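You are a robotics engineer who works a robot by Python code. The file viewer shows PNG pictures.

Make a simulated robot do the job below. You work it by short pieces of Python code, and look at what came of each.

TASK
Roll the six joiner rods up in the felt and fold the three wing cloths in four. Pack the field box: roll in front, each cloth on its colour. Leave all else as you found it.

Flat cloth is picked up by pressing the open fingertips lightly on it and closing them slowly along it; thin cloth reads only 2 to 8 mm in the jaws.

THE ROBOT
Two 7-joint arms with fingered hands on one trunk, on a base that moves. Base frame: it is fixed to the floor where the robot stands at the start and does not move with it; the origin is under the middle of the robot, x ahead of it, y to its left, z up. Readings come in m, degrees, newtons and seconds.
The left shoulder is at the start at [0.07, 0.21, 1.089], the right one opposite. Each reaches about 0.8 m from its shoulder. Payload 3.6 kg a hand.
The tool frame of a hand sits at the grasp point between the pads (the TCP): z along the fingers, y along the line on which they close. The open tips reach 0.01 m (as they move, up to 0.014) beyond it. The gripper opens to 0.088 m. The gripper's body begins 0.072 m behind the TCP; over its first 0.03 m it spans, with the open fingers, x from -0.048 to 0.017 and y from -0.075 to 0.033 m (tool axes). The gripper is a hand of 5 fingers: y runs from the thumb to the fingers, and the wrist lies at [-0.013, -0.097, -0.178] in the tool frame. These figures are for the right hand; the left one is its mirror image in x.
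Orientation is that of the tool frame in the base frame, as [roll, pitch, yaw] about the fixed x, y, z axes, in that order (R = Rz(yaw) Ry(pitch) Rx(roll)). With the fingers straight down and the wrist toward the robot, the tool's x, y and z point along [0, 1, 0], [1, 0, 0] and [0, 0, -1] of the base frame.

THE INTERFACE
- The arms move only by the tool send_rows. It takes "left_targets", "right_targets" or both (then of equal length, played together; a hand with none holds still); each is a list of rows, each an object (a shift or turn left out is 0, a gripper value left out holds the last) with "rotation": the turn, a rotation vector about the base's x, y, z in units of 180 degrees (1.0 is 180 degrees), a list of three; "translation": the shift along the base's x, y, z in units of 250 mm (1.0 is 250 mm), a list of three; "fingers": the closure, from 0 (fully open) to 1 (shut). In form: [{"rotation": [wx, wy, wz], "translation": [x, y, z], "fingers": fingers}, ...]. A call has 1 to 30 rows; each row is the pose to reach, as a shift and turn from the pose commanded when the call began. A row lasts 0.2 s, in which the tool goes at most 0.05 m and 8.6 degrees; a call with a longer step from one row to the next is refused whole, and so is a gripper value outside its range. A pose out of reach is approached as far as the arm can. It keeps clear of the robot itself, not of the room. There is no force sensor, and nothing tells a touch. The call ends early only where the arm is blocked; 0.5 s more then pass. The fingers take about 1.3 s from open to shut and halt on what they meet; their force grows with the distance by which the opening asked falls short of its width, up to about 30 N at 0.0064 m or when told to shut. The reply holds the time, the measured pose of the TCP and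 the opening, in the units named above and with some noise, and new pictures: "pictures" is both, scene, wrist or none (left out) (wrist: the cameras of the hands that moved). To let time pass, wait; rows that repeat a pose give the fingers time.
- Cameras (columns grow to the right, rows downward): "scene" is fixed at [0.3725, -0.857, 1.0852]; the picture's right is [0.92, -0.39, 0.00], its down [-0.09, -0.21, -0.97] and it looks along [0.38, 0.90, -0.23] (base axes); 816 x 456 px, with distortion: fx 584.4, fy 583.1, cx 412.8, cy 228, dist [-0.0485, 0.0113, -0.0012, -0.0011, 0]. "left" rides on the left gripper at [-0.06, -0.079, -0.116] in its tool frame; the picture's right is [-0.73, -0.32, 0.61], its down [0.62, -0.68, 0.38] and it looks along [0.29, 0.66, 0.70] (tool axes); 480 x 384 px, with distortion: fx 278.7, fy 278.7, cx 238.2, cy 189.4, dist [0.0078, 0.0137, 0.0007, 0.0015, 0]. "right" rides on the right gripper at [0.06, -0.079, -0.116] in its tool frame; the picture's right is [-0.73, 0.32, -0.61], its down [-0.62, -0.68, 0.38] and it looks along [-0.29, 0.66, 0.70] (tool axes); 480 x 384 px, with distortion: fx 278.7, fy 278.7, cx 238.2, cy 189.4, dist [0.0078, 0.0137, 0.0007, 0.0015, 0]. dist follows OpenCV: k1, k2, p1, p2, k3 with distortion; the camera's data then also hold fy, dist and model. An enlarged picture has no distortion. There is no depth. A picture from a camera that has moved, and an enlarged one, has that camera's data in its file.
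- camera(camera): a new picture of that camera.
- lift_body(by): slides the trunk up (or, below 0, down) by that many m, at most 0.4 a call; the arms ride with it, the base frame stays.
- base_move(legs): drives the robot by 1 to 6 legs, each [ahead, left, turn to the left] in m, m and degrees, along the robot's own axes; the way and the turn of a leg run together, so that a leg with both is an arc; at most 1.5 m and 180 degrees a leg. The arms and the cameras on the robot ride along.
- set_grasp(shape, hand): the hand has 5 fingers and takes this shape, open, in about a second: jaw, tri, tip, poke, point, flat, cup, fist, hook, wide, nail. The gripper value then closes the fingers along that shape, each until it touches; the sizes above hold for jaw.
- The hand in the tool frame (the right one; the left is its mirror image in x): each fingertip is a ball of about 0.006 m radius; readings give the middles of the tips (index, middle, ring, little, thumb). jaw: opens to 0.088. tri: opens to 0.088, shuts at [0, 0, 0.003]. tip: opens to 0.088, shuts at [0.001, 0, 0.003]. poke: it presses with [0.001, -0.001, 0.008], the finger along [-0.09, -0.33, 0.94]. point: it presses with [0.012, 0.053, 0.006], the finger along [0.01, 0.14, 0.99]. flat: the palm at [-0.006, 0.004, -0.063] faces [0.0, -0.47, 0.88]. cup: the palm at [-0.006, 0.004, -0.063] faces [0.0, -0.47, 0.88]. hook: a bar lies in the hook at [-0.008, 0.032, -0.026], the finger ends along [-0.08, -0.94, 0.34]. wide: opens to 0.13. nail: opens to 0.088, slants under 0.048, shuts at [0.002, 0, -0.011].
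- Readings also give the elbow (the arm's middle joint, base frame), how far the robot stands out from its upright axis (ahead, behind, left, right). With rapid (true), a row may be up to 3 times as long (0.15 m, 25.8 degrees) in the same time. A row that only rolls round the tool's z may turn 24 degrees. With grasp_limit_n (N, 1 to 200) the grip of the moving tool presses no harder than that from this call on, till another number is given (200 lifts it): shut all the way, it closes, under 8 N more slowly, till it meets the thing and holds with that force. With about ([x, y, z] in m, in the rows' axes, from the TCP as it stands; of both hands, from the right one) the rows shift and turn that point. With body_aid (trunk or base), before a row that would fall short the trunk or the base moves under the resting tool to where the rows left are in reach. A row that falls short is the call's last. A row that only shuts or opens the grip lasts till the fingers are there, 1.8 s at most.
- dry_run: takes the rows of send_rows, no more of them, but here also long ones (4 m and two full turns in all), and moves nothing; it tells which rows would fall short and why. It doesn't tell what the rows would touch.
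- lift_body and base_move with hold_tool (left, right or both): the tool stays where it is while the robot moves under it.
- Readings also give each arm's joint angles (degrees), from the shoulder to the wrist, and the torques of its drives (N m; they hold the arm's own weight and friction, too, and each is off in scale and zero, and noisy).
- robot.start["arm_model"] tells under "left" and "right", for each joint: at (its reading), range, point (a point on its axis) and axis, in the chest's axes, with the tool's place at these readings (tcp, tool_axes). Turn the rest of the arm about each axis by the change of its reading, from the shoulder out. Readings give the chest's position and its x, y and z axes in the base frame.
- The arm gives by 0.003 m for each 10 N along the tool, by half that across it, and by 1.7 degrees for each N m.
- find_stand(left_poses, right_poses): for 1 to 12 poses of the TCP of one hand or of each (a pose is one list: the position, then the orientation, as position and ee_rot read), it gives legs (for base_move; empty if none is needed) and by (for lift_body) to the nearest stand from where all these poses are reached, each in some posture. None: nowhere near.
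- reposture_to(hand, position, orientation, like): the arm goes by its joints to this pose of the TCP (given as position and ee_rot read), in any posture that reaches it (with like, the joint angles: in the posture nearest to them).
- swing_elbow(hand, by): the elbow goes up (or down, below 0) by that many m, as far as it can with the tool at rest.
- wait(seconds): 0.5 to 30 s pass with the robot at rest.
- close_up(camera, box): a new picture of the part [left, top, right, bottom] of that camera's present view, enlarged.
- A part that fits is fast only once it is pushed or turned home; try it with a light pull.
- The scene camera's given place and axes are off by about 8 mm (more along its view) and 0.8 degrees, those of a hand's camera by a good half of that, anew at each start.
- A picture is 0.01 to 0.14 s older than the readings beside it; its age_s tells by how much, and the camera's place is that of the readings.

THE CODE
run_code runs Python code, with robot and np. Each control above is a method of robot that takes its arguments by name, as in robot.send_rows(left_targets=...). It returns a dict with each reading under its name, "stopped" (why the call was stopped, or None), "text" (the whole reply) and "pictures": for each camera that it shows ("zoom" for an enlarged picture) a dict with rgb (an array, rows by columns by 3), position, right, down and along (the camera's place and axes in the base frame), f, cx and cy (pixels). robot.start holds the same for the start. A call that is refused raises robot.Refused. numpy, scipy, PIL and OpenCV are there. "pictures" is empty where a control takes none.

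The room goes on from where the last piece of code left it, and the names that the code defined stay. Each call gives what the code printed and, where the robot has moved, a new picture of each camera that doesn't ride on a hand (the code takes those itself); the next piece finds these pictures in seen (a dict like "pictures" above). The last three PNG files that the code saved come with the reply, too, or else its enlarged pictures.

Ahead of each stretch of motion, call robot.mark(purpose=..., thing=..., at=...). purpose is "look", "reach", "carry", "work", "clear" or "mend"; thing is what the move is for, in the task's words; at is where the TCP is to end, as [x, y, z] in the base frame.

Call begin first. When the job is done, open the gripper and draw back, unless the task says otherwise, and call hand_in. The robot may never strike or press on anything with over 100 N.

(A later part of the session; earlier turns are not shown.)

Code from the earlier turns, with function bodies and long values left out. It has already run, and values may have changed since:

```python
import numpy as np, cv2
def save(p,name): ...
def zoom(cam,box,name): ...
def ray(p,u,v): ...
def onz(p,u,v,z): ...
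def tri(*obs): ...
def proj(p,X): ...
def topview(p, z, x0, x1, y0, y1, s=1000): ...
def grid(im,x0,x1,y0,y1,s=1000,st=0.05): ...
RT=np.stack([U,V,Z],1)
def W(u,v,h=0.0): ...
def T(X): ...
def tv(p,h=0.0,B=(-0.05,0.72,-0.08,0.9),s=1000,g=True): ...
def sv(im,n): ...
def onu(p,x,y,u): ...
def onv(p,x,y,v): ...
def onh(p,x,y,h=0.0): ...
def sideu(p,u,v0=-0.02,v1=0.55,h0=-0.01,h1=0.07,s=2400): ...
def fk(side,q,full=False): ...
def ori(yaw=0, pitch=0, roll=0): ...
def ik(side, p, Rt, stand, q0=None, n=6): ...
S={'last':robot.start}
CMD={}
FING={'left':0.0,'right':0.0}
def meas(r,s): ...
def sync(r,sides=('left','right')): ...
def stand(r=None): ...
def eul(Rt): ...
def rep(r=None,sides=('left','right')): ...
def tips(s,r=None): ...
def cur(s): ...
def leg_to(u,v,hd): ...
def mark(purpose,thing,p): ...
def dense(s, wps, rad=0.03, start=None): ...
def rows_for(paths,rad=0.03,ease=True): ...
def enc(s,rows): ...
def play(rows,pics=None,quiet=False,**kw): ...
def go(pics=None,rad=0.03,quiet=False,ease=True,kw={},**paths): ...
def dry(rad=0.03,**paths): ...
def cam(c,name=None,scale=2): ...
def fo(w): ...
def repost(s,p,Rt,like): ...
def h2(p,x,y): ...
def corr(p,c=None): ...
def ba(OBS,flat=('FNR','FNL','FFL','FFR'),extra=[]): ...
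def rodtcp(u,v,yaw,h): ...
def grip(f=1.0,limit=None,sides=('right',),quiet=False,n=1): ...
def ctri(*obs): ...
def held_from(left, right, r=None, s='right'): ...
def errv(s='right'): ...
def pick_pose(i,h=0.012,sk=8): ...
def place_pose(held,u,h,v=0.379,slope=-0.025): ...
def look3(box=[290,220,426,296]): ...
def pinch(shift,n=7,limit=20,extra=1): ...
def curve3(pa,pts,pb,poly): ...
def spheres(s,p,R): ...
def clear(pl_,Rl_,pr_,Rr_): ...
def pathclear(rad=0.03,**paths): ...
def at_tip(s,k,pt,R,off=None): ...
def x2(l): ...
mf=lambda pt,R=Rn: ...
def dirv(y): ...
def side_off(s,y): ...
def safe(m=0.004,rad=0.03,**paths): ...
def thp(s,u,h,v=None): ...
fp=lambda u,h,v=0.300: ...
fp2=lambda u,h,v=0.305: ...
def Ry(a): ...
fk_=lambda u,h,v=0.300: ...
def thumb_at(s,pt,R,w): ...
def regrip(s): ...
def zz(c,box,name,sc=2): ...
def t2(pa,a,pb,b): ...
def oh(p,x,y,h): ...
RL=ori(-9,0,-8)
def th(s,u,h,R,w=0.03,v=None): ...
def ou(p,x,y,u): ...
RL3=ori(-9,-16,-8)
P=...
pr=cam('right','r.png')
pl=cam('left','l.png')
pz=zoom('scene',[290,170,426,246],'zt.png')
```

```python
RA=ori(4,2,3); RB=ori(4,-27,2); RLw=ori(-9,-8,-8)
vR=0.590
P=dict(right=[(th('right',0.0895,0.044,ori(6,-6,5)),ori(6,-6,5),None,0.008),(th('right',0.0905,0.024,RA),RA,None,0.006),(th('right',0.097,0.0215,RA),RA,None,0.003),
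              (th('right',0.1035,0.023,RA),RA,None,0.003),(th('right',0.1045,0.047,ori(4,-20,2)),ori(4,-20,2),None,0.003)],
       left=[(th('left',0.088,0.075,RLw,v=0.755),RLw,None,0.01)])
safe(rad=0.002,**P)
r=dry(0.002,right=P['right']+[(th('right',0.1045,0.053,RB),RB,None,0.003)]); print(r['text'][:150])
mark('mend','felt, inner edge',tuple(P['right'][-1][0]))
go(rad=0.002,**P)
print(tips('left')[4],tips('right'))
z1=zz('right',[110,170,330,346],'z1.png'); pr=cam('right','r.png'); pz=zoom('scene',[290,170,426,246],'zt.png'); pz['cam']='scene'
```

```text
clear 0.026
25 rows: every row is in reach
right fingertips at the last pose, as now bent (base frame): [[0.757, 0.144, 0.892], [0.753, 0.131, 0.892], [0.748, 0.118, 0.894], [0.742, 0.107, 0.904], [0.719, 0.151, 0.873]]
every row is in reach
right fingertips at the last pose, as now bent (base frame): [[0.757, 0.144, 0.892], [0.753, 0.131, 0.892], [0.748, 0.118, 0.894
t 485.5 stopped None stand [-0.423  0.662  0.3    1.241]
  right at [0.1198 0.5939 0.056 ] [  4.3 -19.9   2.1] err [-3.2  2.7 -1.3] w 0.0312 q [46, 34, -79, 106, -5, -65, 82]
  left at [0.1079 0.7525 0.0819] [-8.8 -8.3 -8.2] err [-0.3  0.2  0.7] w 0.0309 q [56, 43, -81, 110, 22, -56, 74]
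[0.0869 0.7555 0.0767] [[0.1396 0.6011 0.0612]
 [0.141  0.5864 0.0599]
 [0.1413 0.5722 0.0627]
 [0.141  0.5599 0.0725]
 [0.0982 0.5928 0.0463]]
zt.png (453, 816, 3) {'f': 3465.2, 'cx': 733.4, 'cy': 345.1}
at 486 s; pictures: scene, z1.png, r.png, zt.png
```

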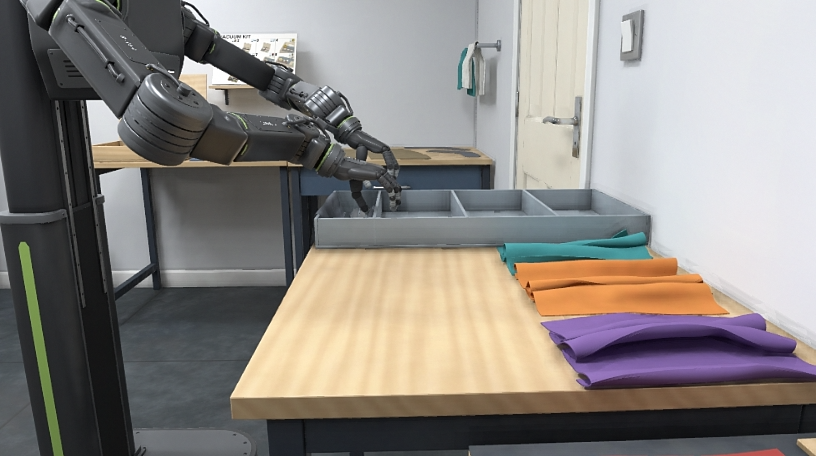

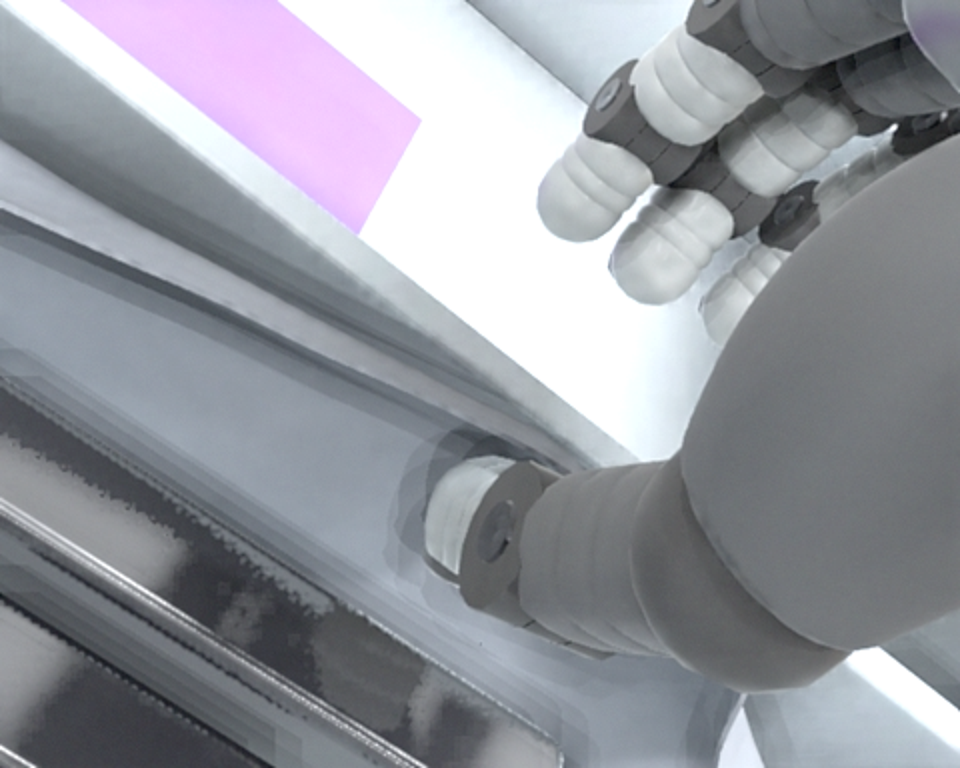

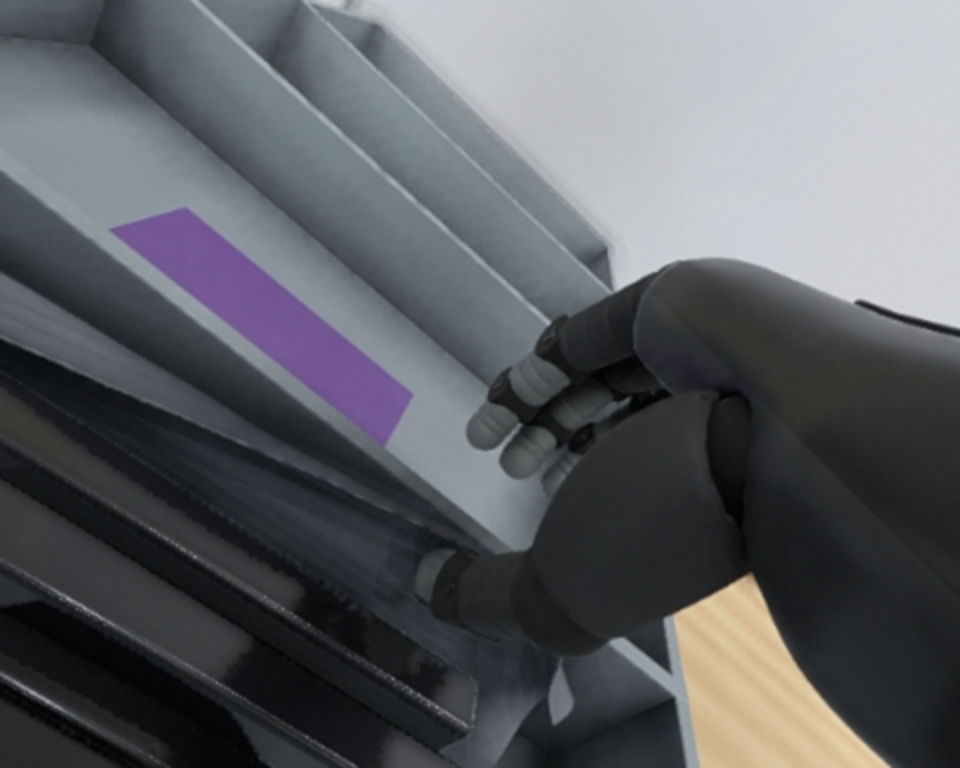

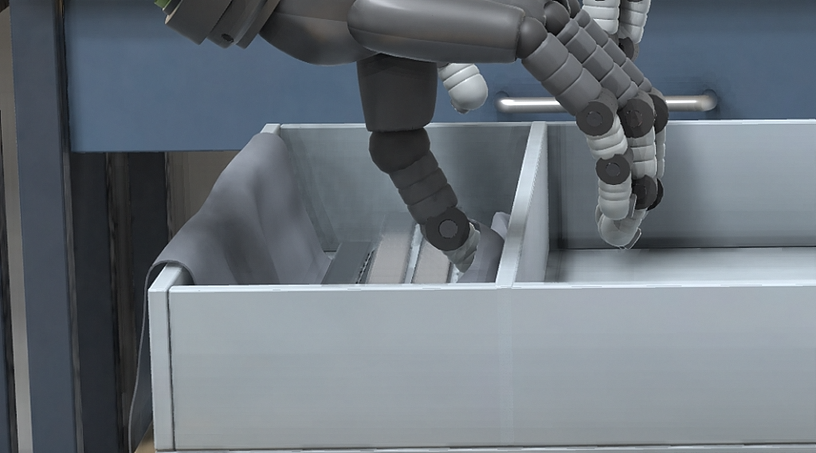

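```python
RB=ori(4,-29,1)
rows=[]
for i,(u,h,w,pit) in enumerate([(0.104,0.0495,0.028,-23),(0.1035,0.0515,0.024,-26),(0.103,0.053,0.018,-29),(0.103,0.054,0.012,-29),(0.103,0.055,0.006,-29),(0.103,0.056,0.0,-29),(0.103,0.056,0.0,-29),(0.103,0.056,0.0,-29)]):
    R=ori(4,pit,1); rows.append((th('right',u,h,R,w),R,fo(w) if w>0 else 1.0))
mark('reach','felt, inner edge',tuple(rows[-1][0]))
play({'right':rows},grasp_limit_n=18)
RC=ori(6,-15,5)
mark('work','felt, inner flap',(0.098,0.594,0.075))
go(right=[((0.098,0.594,0.075),RC,None,0.005)])
print(tips('right'))
z1=zz('right',[110,170,330,346],'z1.png'); pl=cam('left','l.png'); pz=zoom('scene',[290,170,426,246],'zt.png'); pz['cam']='scene'
```

```text
t 487.7 stopped None stand [-0.423  0.662  0.3    1.241]
  right at [0.106  0.5948 0.0619] [  4.1 -29.3   0.8] err [-0.7  4.6  0.1] w 0.0009 q [40, 35, -80, 109, -21, -67, 87]
t 489.6 stopped None stand [-0.423  0.662  0.3    1.239]
  right at [0.0971 0.5962 0.0741] [  5.9 -14.9   5. ] err [-0.9  2.2 -0.9] w 0.0003 q [47, 38, -78, 112, 5, -66, 79]
[[0.0925 0.6005 0.0729]
 [0.1014 0.586  0.0695]
 [0.0983 0.5737 0.0746]
 [0.1036 0.5595 0.0814]
 [0.0975 0.5923 0.075 ]]
zt.png (453, 816, 3) {'f': 3465.2, 'cx': 733.4, 'cy': 345.1}
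at 490 s; pictures: scene, z1.png, l.png, zt.png
```

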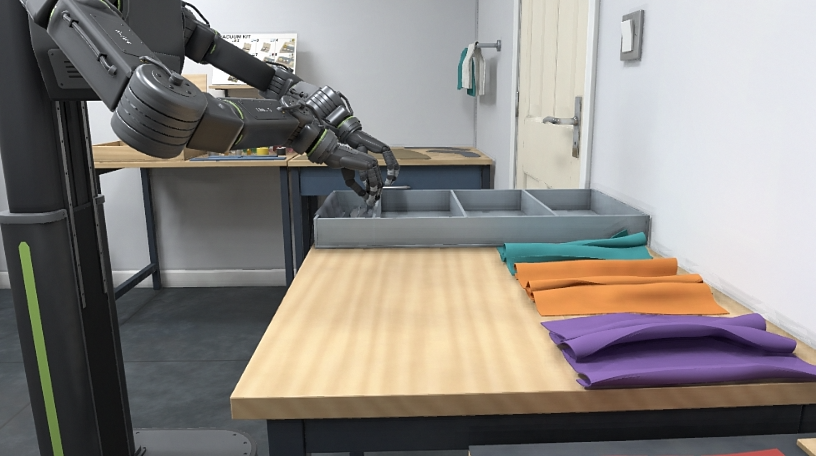

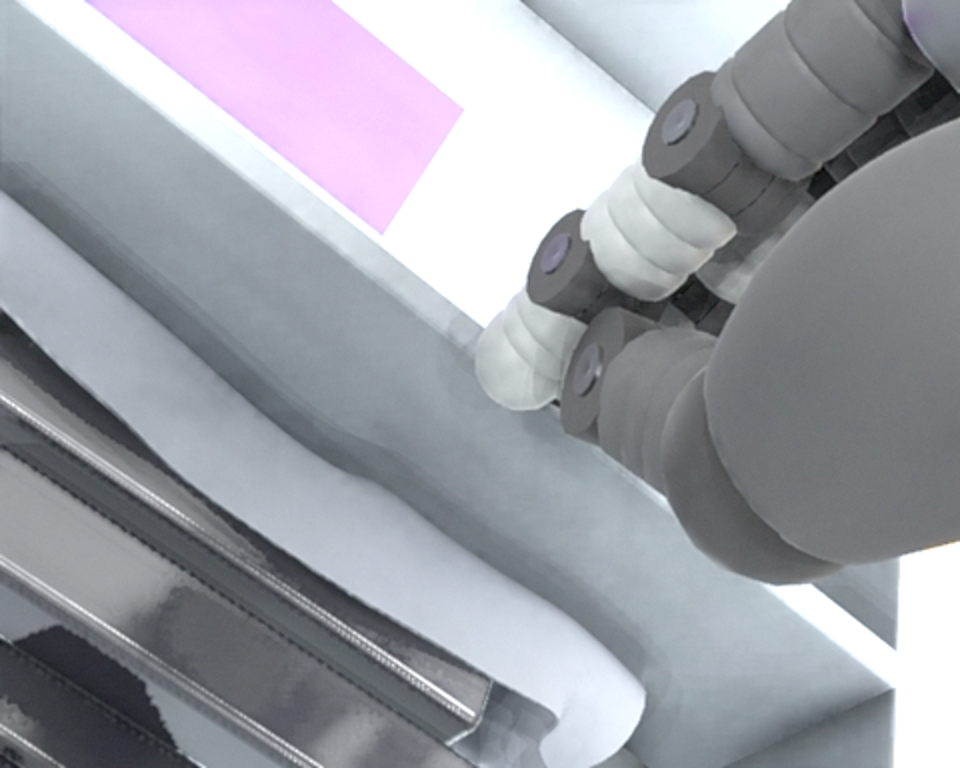

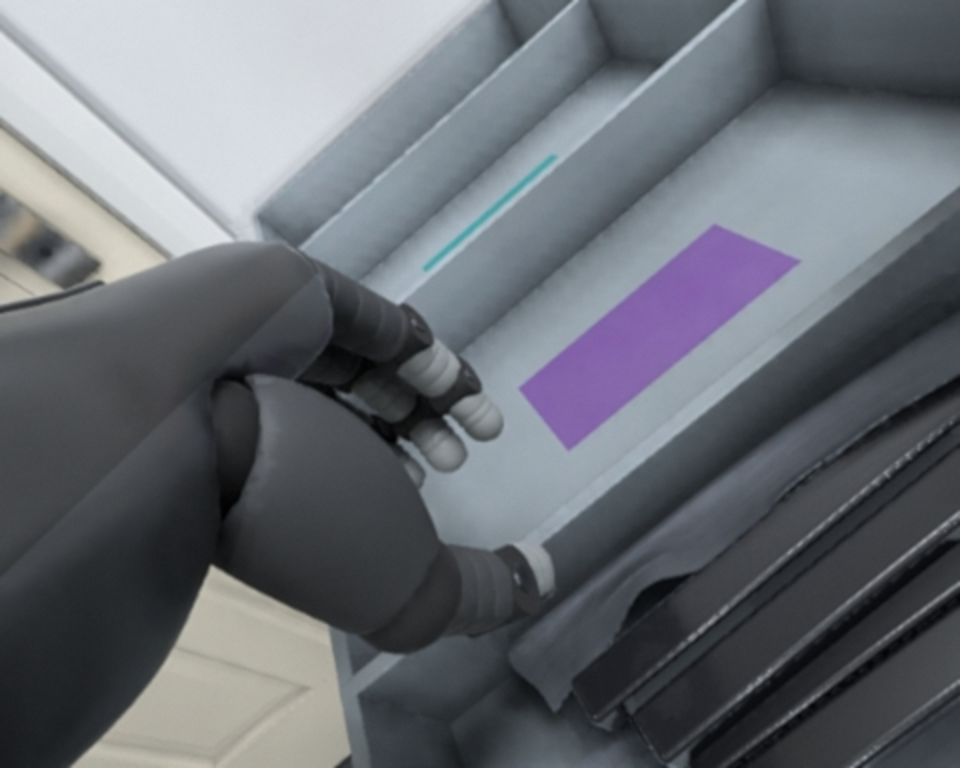

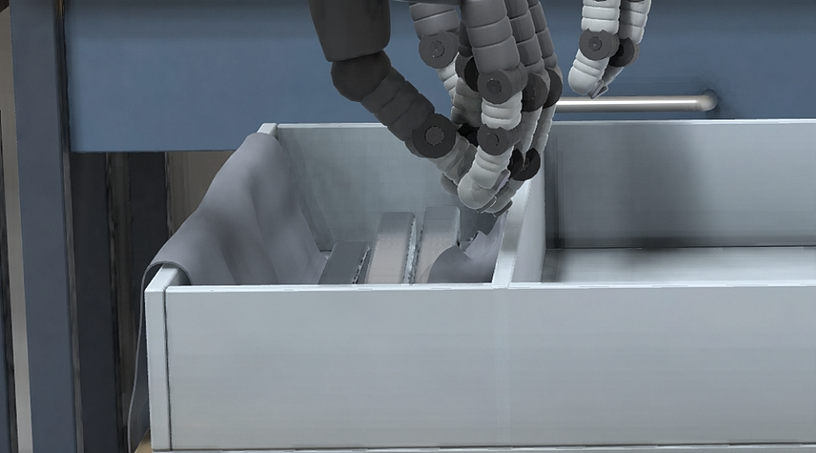

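```python
pr=cam('right','r.png'); z2=zz('left',[230,160,480,360],'z2.png'); z1=zz('right',[80,220,285,384],'z1.png')
print([np.round(onv(corr(pz),x,y,v),4) for x,y,v in [(450,247,0.55),(422,280,0.55),(500,275,0.55),(495,225,0.62),(425,207,0.77),(460,207,0.77),(385,212,0.77),(335,241,0.77)]])
```

```text
[array([0.091 , 0.55  , 0.0607]), array([0.0823, 0.55  , 0.0506]), array([0.1059, 0.55  , 0.0519]), array([0.1012, 0.62  , 0.0538]), array([0.0686, 0.77  , 0.0317]), array([0.0813, 0.77  , 0.0316]), array([0.054, 0.77 , 0.03 ]), array([0.0355, 0.77  , 0.0194])]
at 490 s; pictures: r.png, z2.png, z1.png
```

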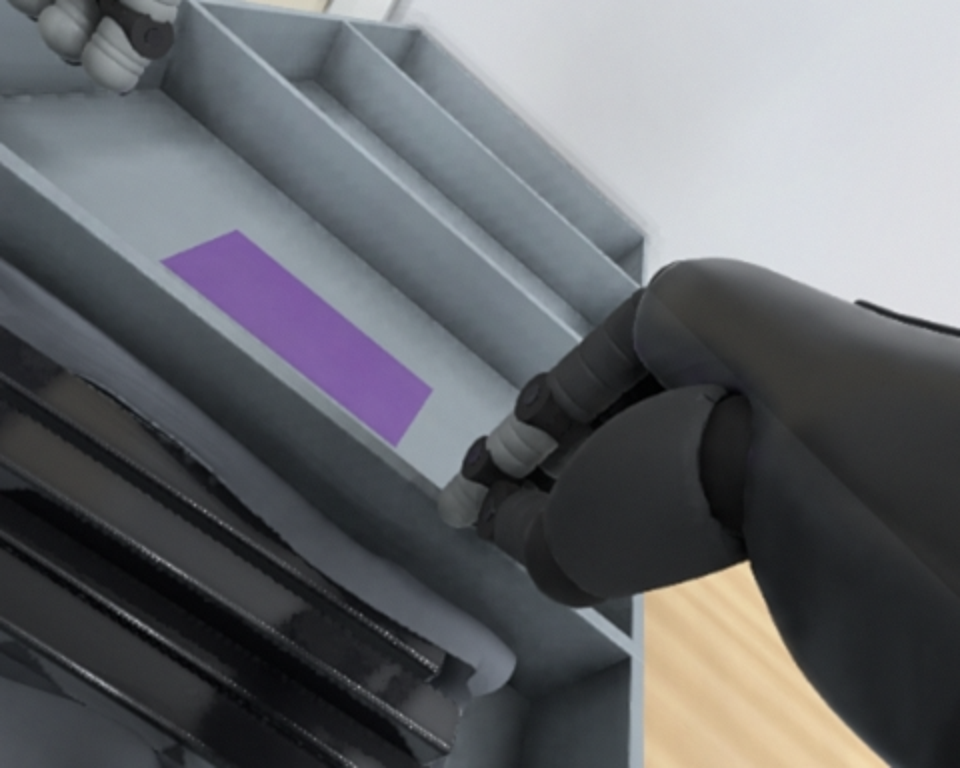

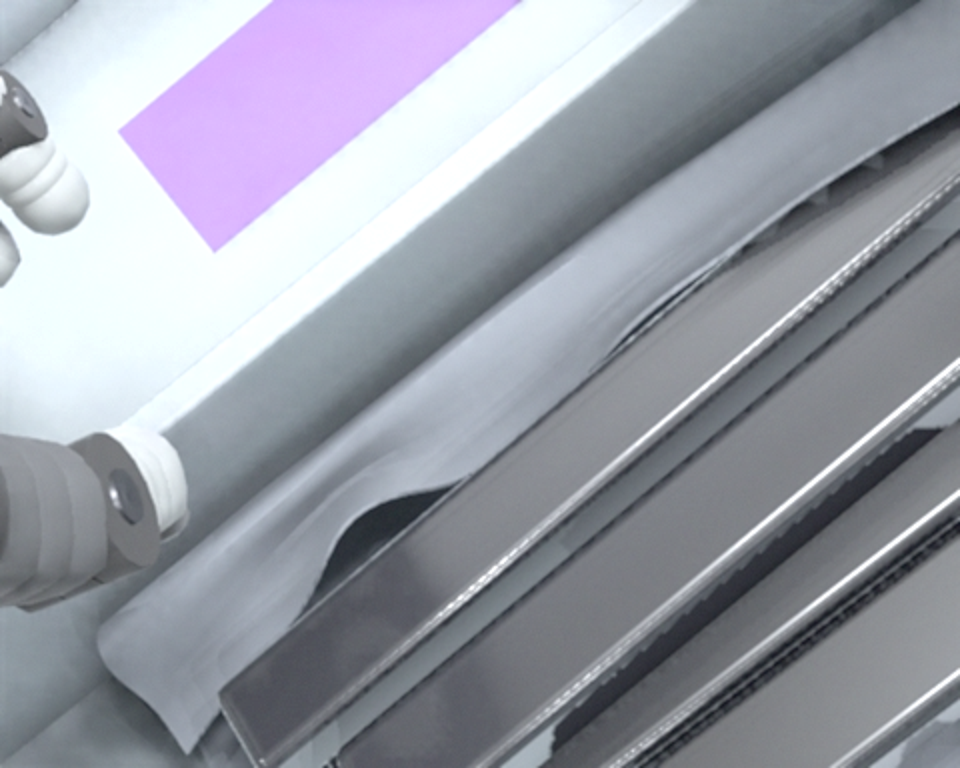

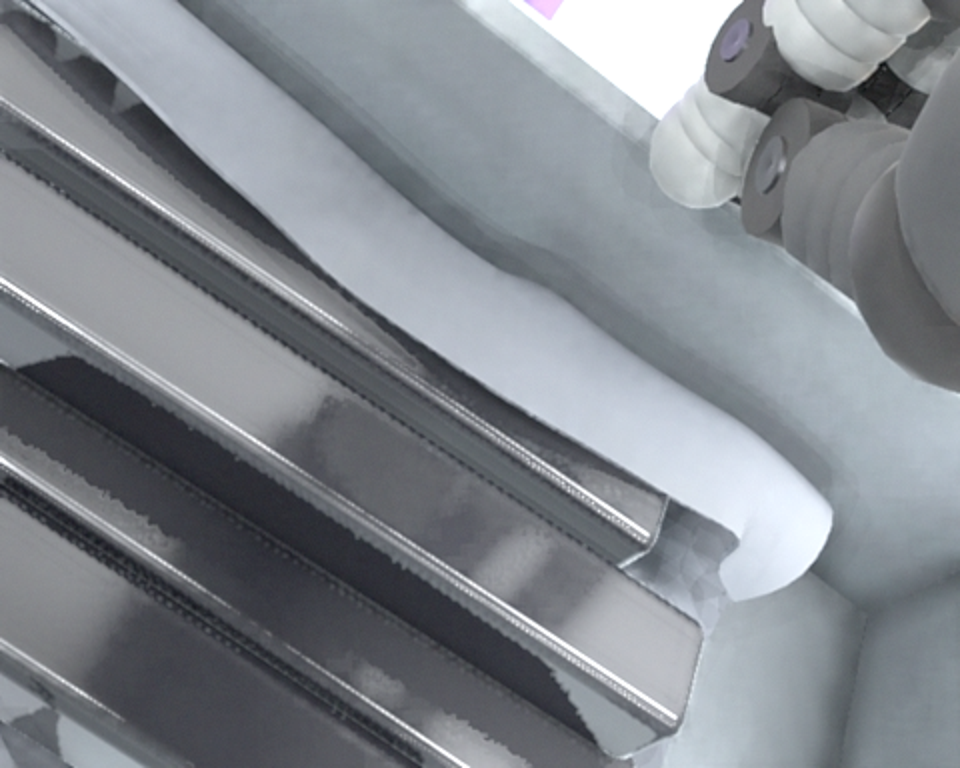

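```python
pz2=zz('scene',[340,195,390,223],'z3.png',1)
poly=[(722,575),(735,600),(770,595),(810,565),(832,520),(810,480),(760,435),(640,365),(540,285),(500,270),(380,180),(180,0)]
edge=[(722,575),(738,542),(670,498),(560,440),(450,375),(350,295),(240,190),(130,90),(60,30)]
for xy in edge: print(xy,[oh(z1,*xy,h)[:2] for h in (0.03,0.04,0.05)])
print('rod',oh(z1,668,498,.031),oh(z1,648,542,.031),oh(z1,700,628,.031),oh(z1,678,725,.031),oh(z1,0,105,.031))
print('rim',oh(z1,465,5,.052),oh(z1,650,165,.052))
polyL=[(605,360),(740,245),(850,165),(960,105)]
for q in curve3(z1,edge[4:],z2,polyL): print(np.round(q[0],4),q[1])
```

```text
(722, 575) [array([0.0787, 0.559 ]), array([0.0722, 0.5644]), array([0.0657, 0.5698])]
(738, 542) [array([0.0837, 0.5581]), array([0.0768, 0.5635]), array([0.07 , 0.569])]
(670, 498) [array([0.083, 0.569]), array([0.0762, 0.5737]), array([0.0693, 0.5784])]
(560, 440) [array([0.0804, 0.5855]), array([0.0738, 0.589 ]), array([0.0671, 0.5925])]
(450, 375) [array([0.0787, 0.6015]), array([0.0722, 0.6038]), array([0.0657, 0.6062])]
(350, 295) [array([0.0794, 0.6168]), array([0.0728, 0.6181]), array([0.0662, 0.6193])]
(240, 190) [array([0.0819, 0.6345]), array([0.0751, 0.6346]), array([0.0684, 0.6346])]
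(130, 90) [array([0.0838, 0.6518]), array([0.0769, 0.6506]), array([0.07  , 0.6494])]
(60, 30) [array([0.0847, 0.6624]), array([0.0777, 0.6605]), array([0.0708, 0.6585])]
rod [0.0822 0.5697 0.031 ] [0.0758 0.5704 0.031 ] [0.0709 0.5604 0.031 ] [0.0603 0.5596 0.031 ] [0.0722 0.6603 0.031 ]
rim [0.1062 0.6278 0.052 ] [0.1042 0.5969 0.052 ]
[ 0.1048  0.592  -0.0099] 64.9
[ 0.1034  0.6121 -0.0065] 22.2
[0.0838 0.6345 0.0271] 7.5
[0.081  0.6513 0.034 ] 0.0
[0.0823 0.6617 0.0335] 0.0
at 490 s; pictures: z3.png
```

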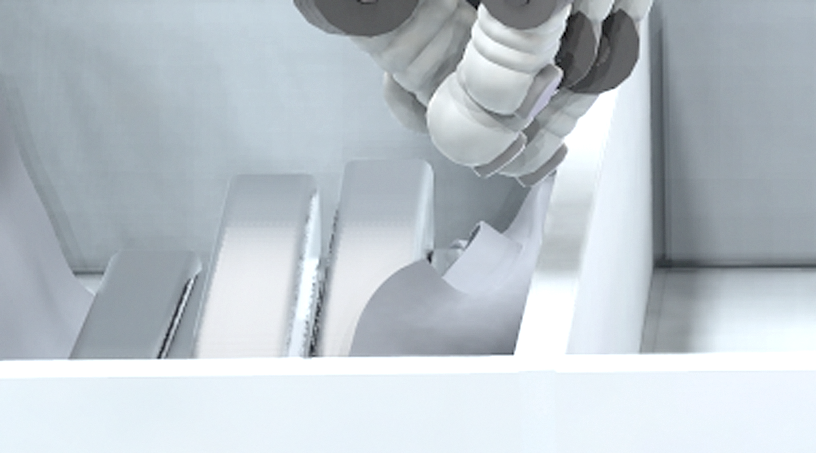

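```python
QR=ori(3,26,8); QL=ori(-3,26,-8)
def fm(s,u,v,h,R,w=0.088):   # middle fingertip at (u,v,h)
    sg=1 if s=='right' else -1
    return at_tip(s,1,(u,v,h),R,(-0.009*sg,w/2+0.006,0.003))
vfR,vfL=0.597,0.752
P=dict(right=[(fm('right',0.094,vfR,0.066,QR),QR,0.0,0.012)],left=[(fm('left',0.094,vfL,0.066,QL),QL,0.0,0.012)])
safe(rad=0.002,**P)
r=dry(0.002,right=P['right']+[(fm('right',0.094,vfR,0.02,QR),QR,None,0.02),(fm('right',0.025,vfR,0.035,QR),QR,None,0.02)],left=P['left']+[(fm('left',0.094,vfL,0.02,QL),QL,None,0.02),(fm('left',0.025,vfL,0.035,QL),QL,None,0.02)]); print(r['text'][:100])
assert 'every row' in r['text']
mark('reach','felt, inner flap',tuple(P['right'][-1][0]))
go(rad=0.002,**P)
print(tips('left'),tips('right'))
pr=cam('right','r.png'); pl=cam('left','l.png'); pz=zoom('scene',[290,160,426,236],'zt.png'); pz['cam']='scene'
```

```text
clear -0.001
Traceback (most recent call last):
  File "code174", line 8, in <module>
    safe(rad=0.002,**P)
    ~~~~^^^^^^^^^^^^^^^
  File "code103", line 6, in safe
    assert min(c)>=min(m,c0-0.001), c
           ^^^^^^^^^^^^^^^^^^^^^^^
AssertionError: [0.038, 0.031, 0.024, 0.018, 0.012, 0.007, 0.002, -0.001]
at 490 s; pictures: none, as the robot has not moved
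```

```python
QR=ori(6,26,11); QL=ori(-6,26,-11)
vfR,vfL=0.595,0.753
P=dict(right=[(fm('right',0.094,vfR,0.066,QR),QR,0.0,0.012)],left=[(fm('left',0.094,vfL,0.066,QL),QL,0.0,0.012)])
safe(rad=0.002,**P)
r=dry(0.002,right=P['right']+[(fm('right',0.094,vfR,0.02,QR),QR,None,0.02),(fm('right',0.025,vfR,0.035,QR),QR,None,0.02)],left=P['left']+[(fm('left',0.094,vfL,0.02,QL),QL,None,0.02),(fm('left',0.025,vfL,0.035,QL),QL,None,0.02)]); print(r['text'][:100])
assert 'every row' in r['text']
mark('reach','felt, inner flap',tuple(P['right'][-1][0]))
go(rad=0.002,**P)
print(tips('left'),tips('right'))
pr=cam('right','r.png'); pl=cam('left','l.png'); pz=zoom('scene',[290,160,426,236],'zt.png'); pz['cam']='scene'
```

```text
clear 0.024
14 rows: every row is in reach
left fingertips at the last pose, as now bent (base frame): [[0.679, 0.33, 0.872], [0.684, 0.342, 0.87], [0.691, 0.355, 0.87], [0.702, 0.366, 0.876], [0.647, 0.352, 0.891]]
right fingertips at the last pose, as now bent (base frame): [[0.606, 0.21, 0.883], [0.607, 0.196, 0.874], [0.602, 0.184, 0.879], [0.604, 0.168, 0.882], [0.609, 0.202, 0.881]]
every row is in reach
left fingertips at the last pose, as now bent (base frame): [[0.679, 0.33, 0.8
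t 491.7 stopped None stand [-0.423  0.662  0.3    1.24 ]
  right at [0.0503 0.6014 0.0897] [ 6.4 25.8 11.3] err [-0.2  2.6 -2.4] w 0.0781 q [69, 35, -86, 102, 65, -72, 68]
  left at [0.0509 0.7481 0.0935] [ -6.1  26.1 -11. ] err [ 0.4 -1.2  1.4] w 0.0808 q [70, 39, -87, 103, 67, -71, 65]
[[0.094  0.7383 0.0704]
 [0.093  0.7525 0.0659]
 [0.0958 0.766  0.0668]
 [0.1015 0.7807 0.0801]
 [0.0058 0.7529 0.1147]] [[0.0906 0.6102 0.0686]
 [0.0908 0.5971 0.0648]
 [0.0926 0.5835 0.0656]
 [0.0955 0.5685 0.0771]
 [0.0074 0.5959 0.109 ]]
zt.png (453, 816, 3) {'f': 3465.2, 'cx': 733.4, 'cy': 404.8}
at 494 s; pictures: scene, r.png, l.png, zt.png
```

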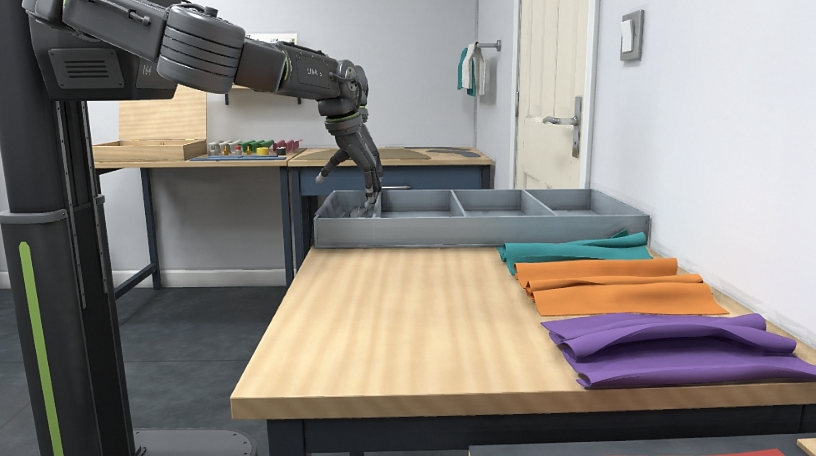

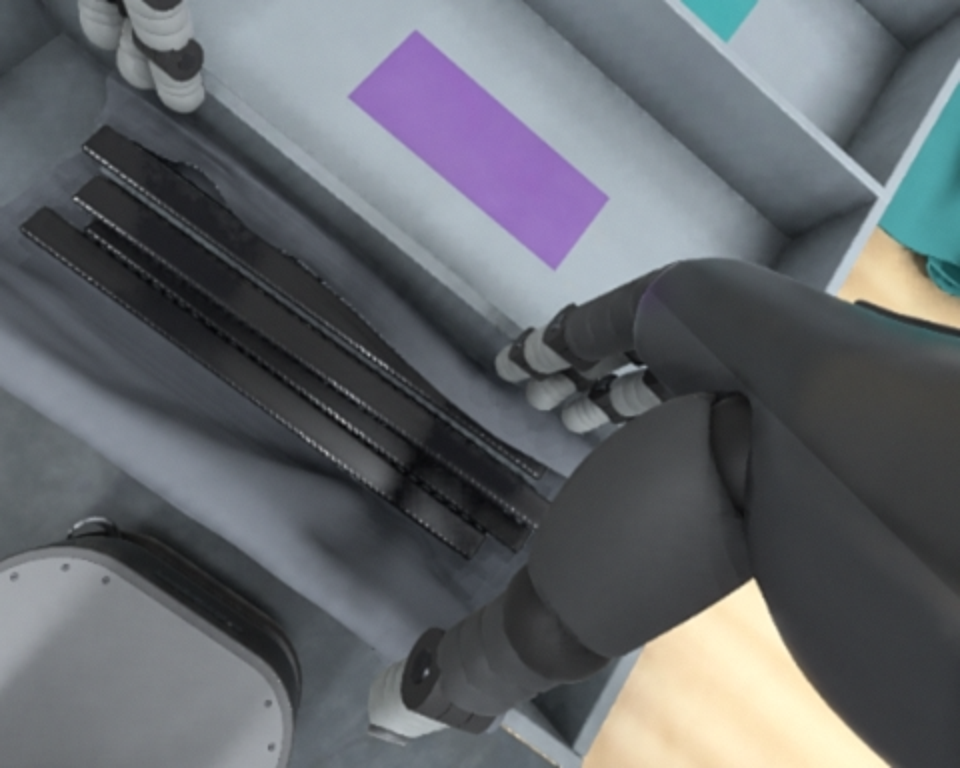

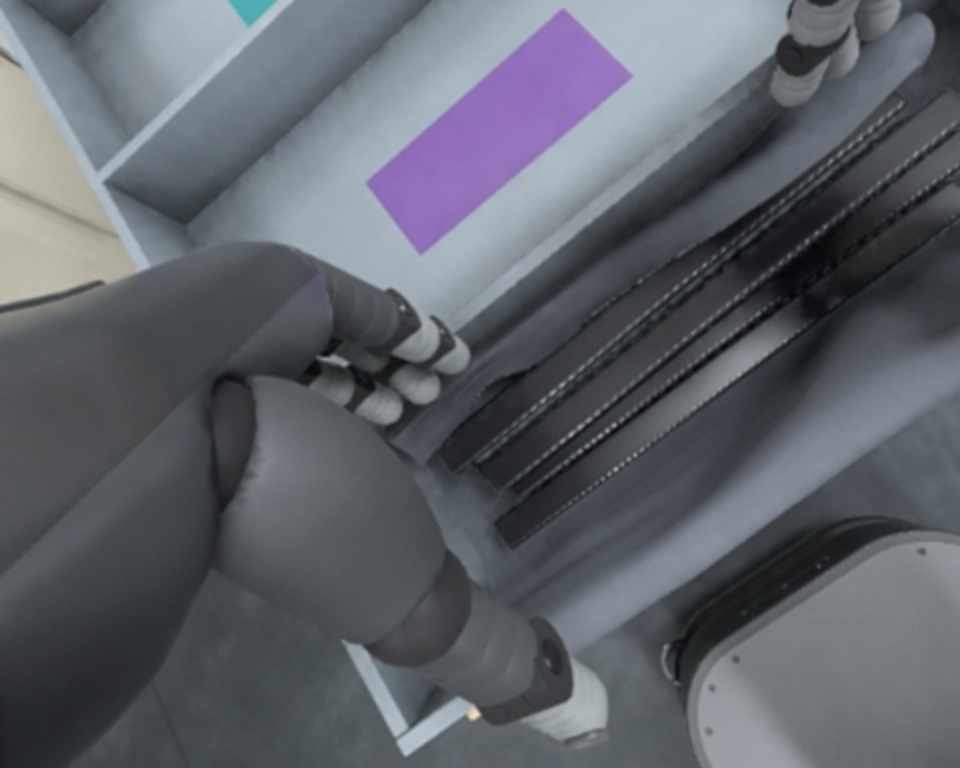

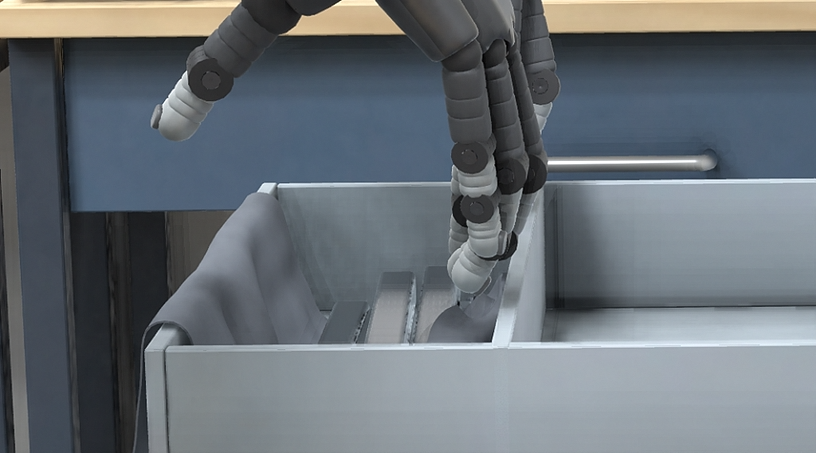

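```python
for s in ('right','left'):
    r=robot.set_grasp(shape='wide',hand=s); S['last']=r
rep(r)
print(r['right_fingertips'],r['left_fingertips'],FING)
pz=zoom('scene',[290,160,426,236],'zt.png'); pz['cam']='scene'
```

```text
t 498.2 stopped None stand [-0.423  0.662  0.3    1.24 ]
  left at [0.0511 0.7483 0.0935] [ -6.1  26.1 -11. ] err [ 0.6 -1.   1.4] w 0.129 q [70, 39, -87, 103, 67, -71, 65]
  right at [0.0503 0.6014 0.0895] [ 6.4 25.8 11.3] err [-0.2  2.6 -2.6] w 0.1297 q [68, 35, -86, 102, 65, -72, 68]
[[0.0041, 0.07, -0.0115], [-0.01, 0.071, -0.0113], [-0.0236, 0.0709, -0.0142], [-0.0379, 0.0648, -0.0307], [0.0008, -0.0706, -0.0121]] [[-0.0048, 0.0701, -0.0126], [0.0098, 0.0693, -0.0099], [0.022, 0.0685, -0.0121], [0.0378, 0.0636, -0.0284], [0.0006, -0.0704, -0.0118]] {'left': 0.0, 'right': 0.0}
zt.png (453, 816, 3) {'f': 3465.2, 'cx': 733.4, 'cy': 404.8}
at 498 s; pictures: scene, zt.png
```

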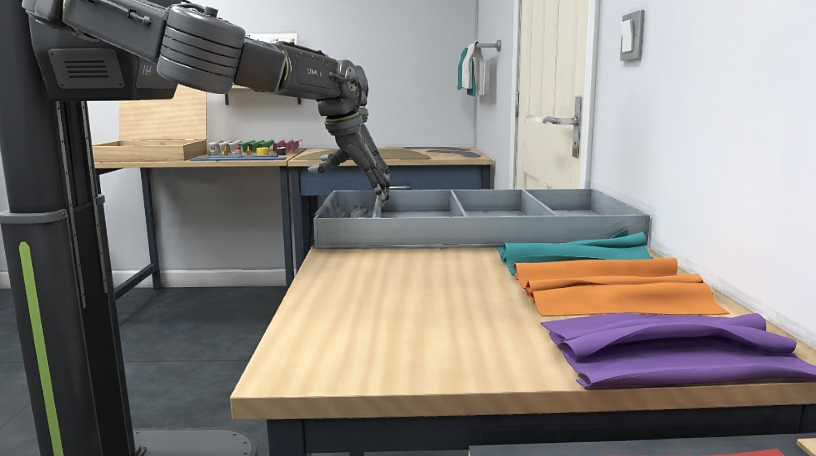

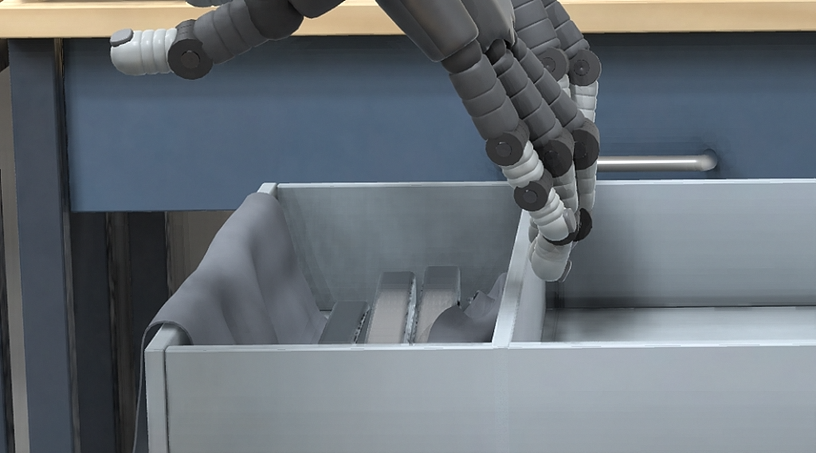

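```python
QR=ori(5,7,8); QL=ori(-5,7,-8)
def fw(s,u,h,R=None,v=None):
    R=(QR if s=='right' else QL) if R is None else R
    v=(vfR if s=='right' else vfL) if v is None else v
    return at_tip(s,1,(u,v,h),R,(-0.01,0.071,-0.0113) if s=='right' else (0.0098,0.0693,-0.0099))
vfR,vfL=0.595,0.750
P=dict(right=[(fw('right',0.095,0.058),QR,None,0.012),(fw('right',0.095,0.0365),QR,None,0.005),(fw('right',0.089,0.0375),QR,None,0.003),(fw('right',0.074,0.039),QR,None,0.003)],
       left=[(fw('left',0.0955,0.058),QL,None,0.012),(fw('left',0.0955,0.0200),QL,None,0.008),(fw('left',0.091,0.0195),QL,None,0.003),(fw('left',0.079,0.0195),QL,None,0.003)])
safe(rad=0.002,**P)
r=dry(0.002,**P); assert 'every row' in r['text'], r['text']
mark('work','felt, inner flap',tuple(P['right'][-1][0]))
go(rad=0.002,**P)
print(tips('left'),tips('right'))
pr=cam('right','r.png'); pl=cam('left','l.png'); pz=zoom('scene',[290,160,426,236],'zt.png'); pz['cam']='scene'
```

```text
clear 0.012
17 rows: every row is in reach
left fingertips at the last pose, as now bent (base frame): [[0.751, 0.294, 0.846], [0.757, 0.307, 0.842], [0.761, 0.32, 0.842], [0.766, 0.337, 0.856], [0.629, 0.361, 0.862]]
right fingertips at the last pose, as now bent (base frame): [[0.698, 0.181, 0.862], [0.694, 0.167, 0.859], [0.69, 0.153, 0.86], [0.681, 0.139, 0.875], [0.562, 0.217, 0.879]]
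!! clock: 502.4
left_position: [0.6953, 0.326, 0.8538]
left_ee_rot: [-177.6, 7.1, 62.9]
left_width: 0.1293
left_shape: wide
left_fingertips: [[-0.0048, 0.0701, -0.0126], [0.0087, 0.0713, -0.0108], [0.024, 0.0862, -0.0296], [0.039, 0.065, -0.0315], [0.0, -0.0705, -0.0125]]
left_joint angles: [57.0, 43.0, -94.1, 117.8, 21.2, -65.7, 86.8]
left_joint torques: [-5.87, 3.91, -7.49, 0.42, 4.7, -0.79, 0.65]
left_elbow: [0.6609, 0.6782, 1.1082]
right_position: [0.6281, 0.1985, 0.8583]
right_ee_rot: [-173.4, -8.0, 72.3]
right_width: 0.1297
right_shape: wide
right_fingertips: [[0.0041, 0.07, -0.0115], [-0.0093, 0.0709, -0.0107], [-0.0236, 0.0709, -0.0142], [-0.0379, 0.0648, -0.0307], [0.0008, -0.0706, -0.0121]]
right_joint angles: [61.3, 39.4, -97.6, 118.4, 26.7, -68.4, 91.0]
right_joint torques: [9.7, 0.71, 6.51, 1.58, -0.11, 0.1, 0.0]
right_elbow: [0.3952, -0.056, 1.1129]
left joints allow a turn about the tool's z of: [50.0, -120.0]
right joints allow a turn about the tool's z of: [120.0, -50.0]
trunk travel left (down, up): [-0.776, 0.164]
robot x, y, heading: [0.2572, 0.4113, -21.5]
stands out: [0.535, 0.267, 0.46, 0.448]
chest position: [0.2607, 0.4081, 1.2401]
chest axes: [[0.9301, -0.3674, -0.0013], [0.3674, 0.9301, 0.0008], [0.0009, -0.0012, 1.0]]
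t 502.4 stopped None stand [-0.423  0.662  0.3    1.24 ]
  left at [0.0157 0.7451 0.0328] [-5.6  2.4 -7.1] err [ 7.2  0.1 13.2] w 0.1293 q [57, 43, -94, 118, 21, -66, 87]
  right at [0.0007 0.6018 0.0373] [5.  6.5 8.1] err [-0.9  1.6 -0.6] w 0.1297 q [61, 39, -98, 118, 27, -68, 91]
Traceback (most recent call last):
  File "code177", line 13, in <module>
    go(rad=0.002,**P)
    ~~^^^^^^^^^^^^^^^
  File "code12", line 85, in go
    return play(rows_for(paths,rad,ease),pics,quiet,**kw)
  File "code12", line 81, in play
    print('!!',r['text']); rep(r); sync(r,list(rows)); raise RuntimeError('move fell short')
                                                       ^^^^^^^^^^^^^^^^^^^^^^^^^^^^^^^^^^^^^
RuntimeError: move fell short
at 503 s; pictures: scene
```

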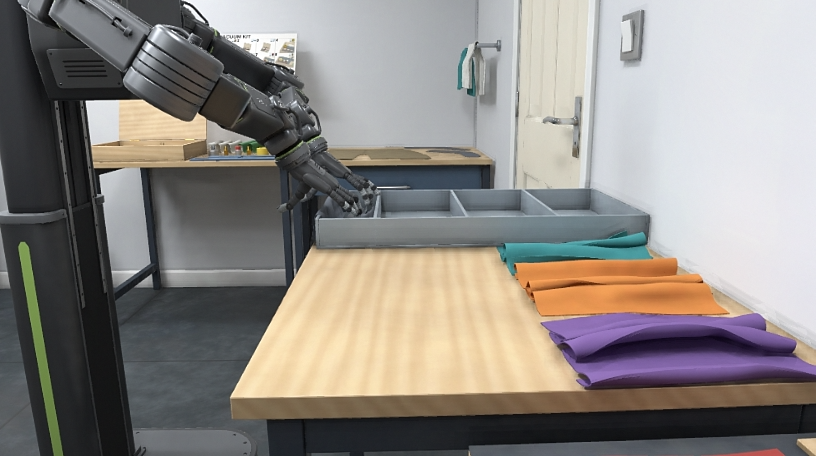

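```python
print(tips('left'),tips('right'))
pr=cam('right','r.png'); pl=cam('left','l.png'); pz=zoom('scene',[270,160,406,236],'zt.png'); pz['cam']='scene'
```

```text
[[ 0.0856  0.735   0.043 ]
 [ 0.088   0.7481  0.0395]
 [ 0.1052  0.764   0.0556]
 [ 0.0856  0.7811  0.0565]
 [-0.0537  0.7535  0.0481]] [[ 0.0711  0.6104  0.0412]
 [ 0.0728  0.5974  0.0385]
 [ 0.0743  0.5828  0.0399]
 [ 0.0713  0.566   0.0548]
 [-0.0678  0.5949  0.0573]]
zt.png (453, 816, 3) {'f': 3465.2, 'cx': 852.3, 'cy': 404.8}
at 505 s; pictures: r.png, l.png, zt.png
```

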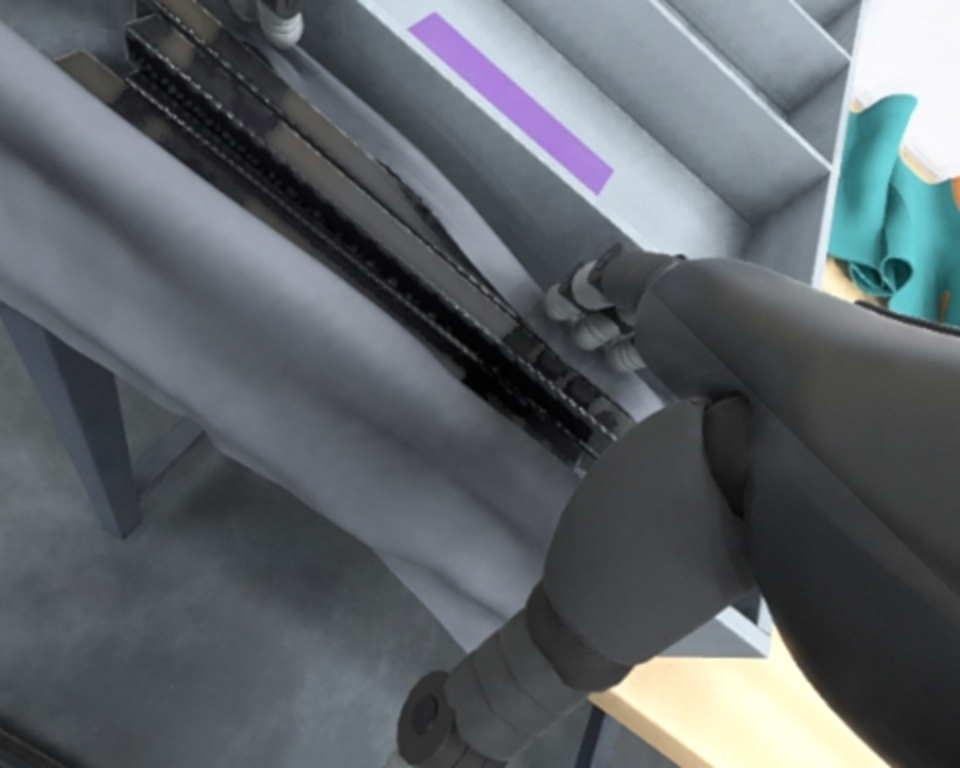

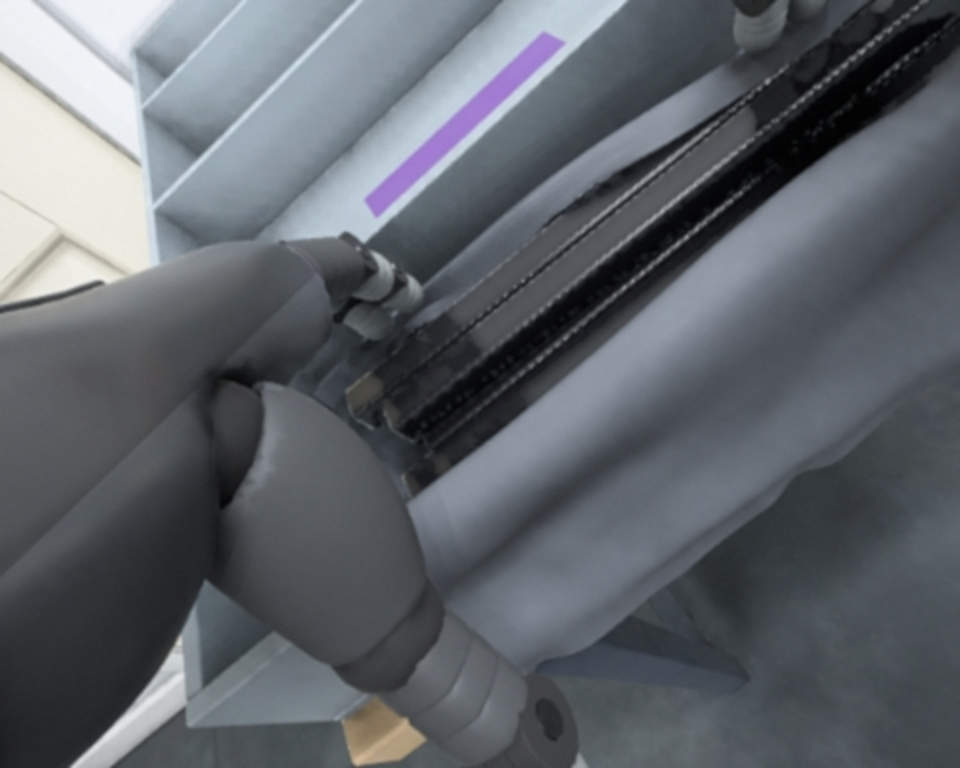

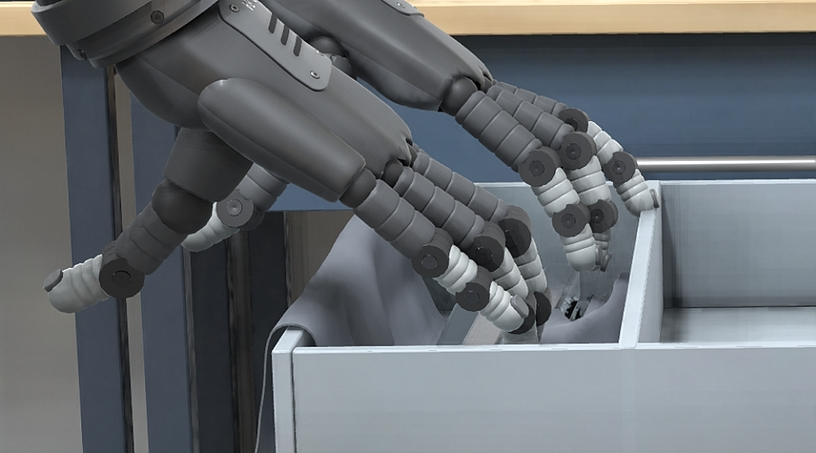

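```python
for s in ('left','right'):
    p,R=P[s][-1][:2]; CMD[s]=(W(*p),RT@R)
mark('mend','felt, inner flap',tuple(fw('left',0.089,0.04)))
go(rad=0.002,left=[(fw('left',0.084,0.058),QL,None,0.01),(fw('left',0.088,0.042),QL,None,0.006)])
print(tips('left'),tips('right'))
pr=cam('right','r.png'); z2=zz('left',[130,70,380,270],'z2.png'); pz=zoom('scene',[290,160,426,236],'zt.png'); pz['cam']='scene'
```

```text
t 507.1 stopped None stand [-0.423  0.662  0.4    1.241]
  left at [0.0182 0.7453 0.0534] [-4.9  3.7 -7.6] err [ 0.7  0.2 11.3] w 0.1291 q [59, 43, -92, 119, 26, -68, 85]
[[ 0.0885  0.7362  0.062 ]
 [ 0.0825  0.7482  0.0575]
 [ 0.0878  0.7657  0.0571]
 [ 0.0882  0.7823  0.0752]
 [-0.0509  0.7528  0.0703]] [[ 0.068   0.6101  0.0415]
 [ 0.0697  0.597   0.0388]
 [ 0.0712  0.5824  0.0402]
 [ 0.0682  0.5656  0.0551]
 [-0.0708  0.5945  0.0576]]
zt.png (453, 816, 3) {'f': 3465.2, 'cx': 733.4, 'cy': 404.8}
at 507 s; pictures: scene, r.png, z2.png, zt.png
```

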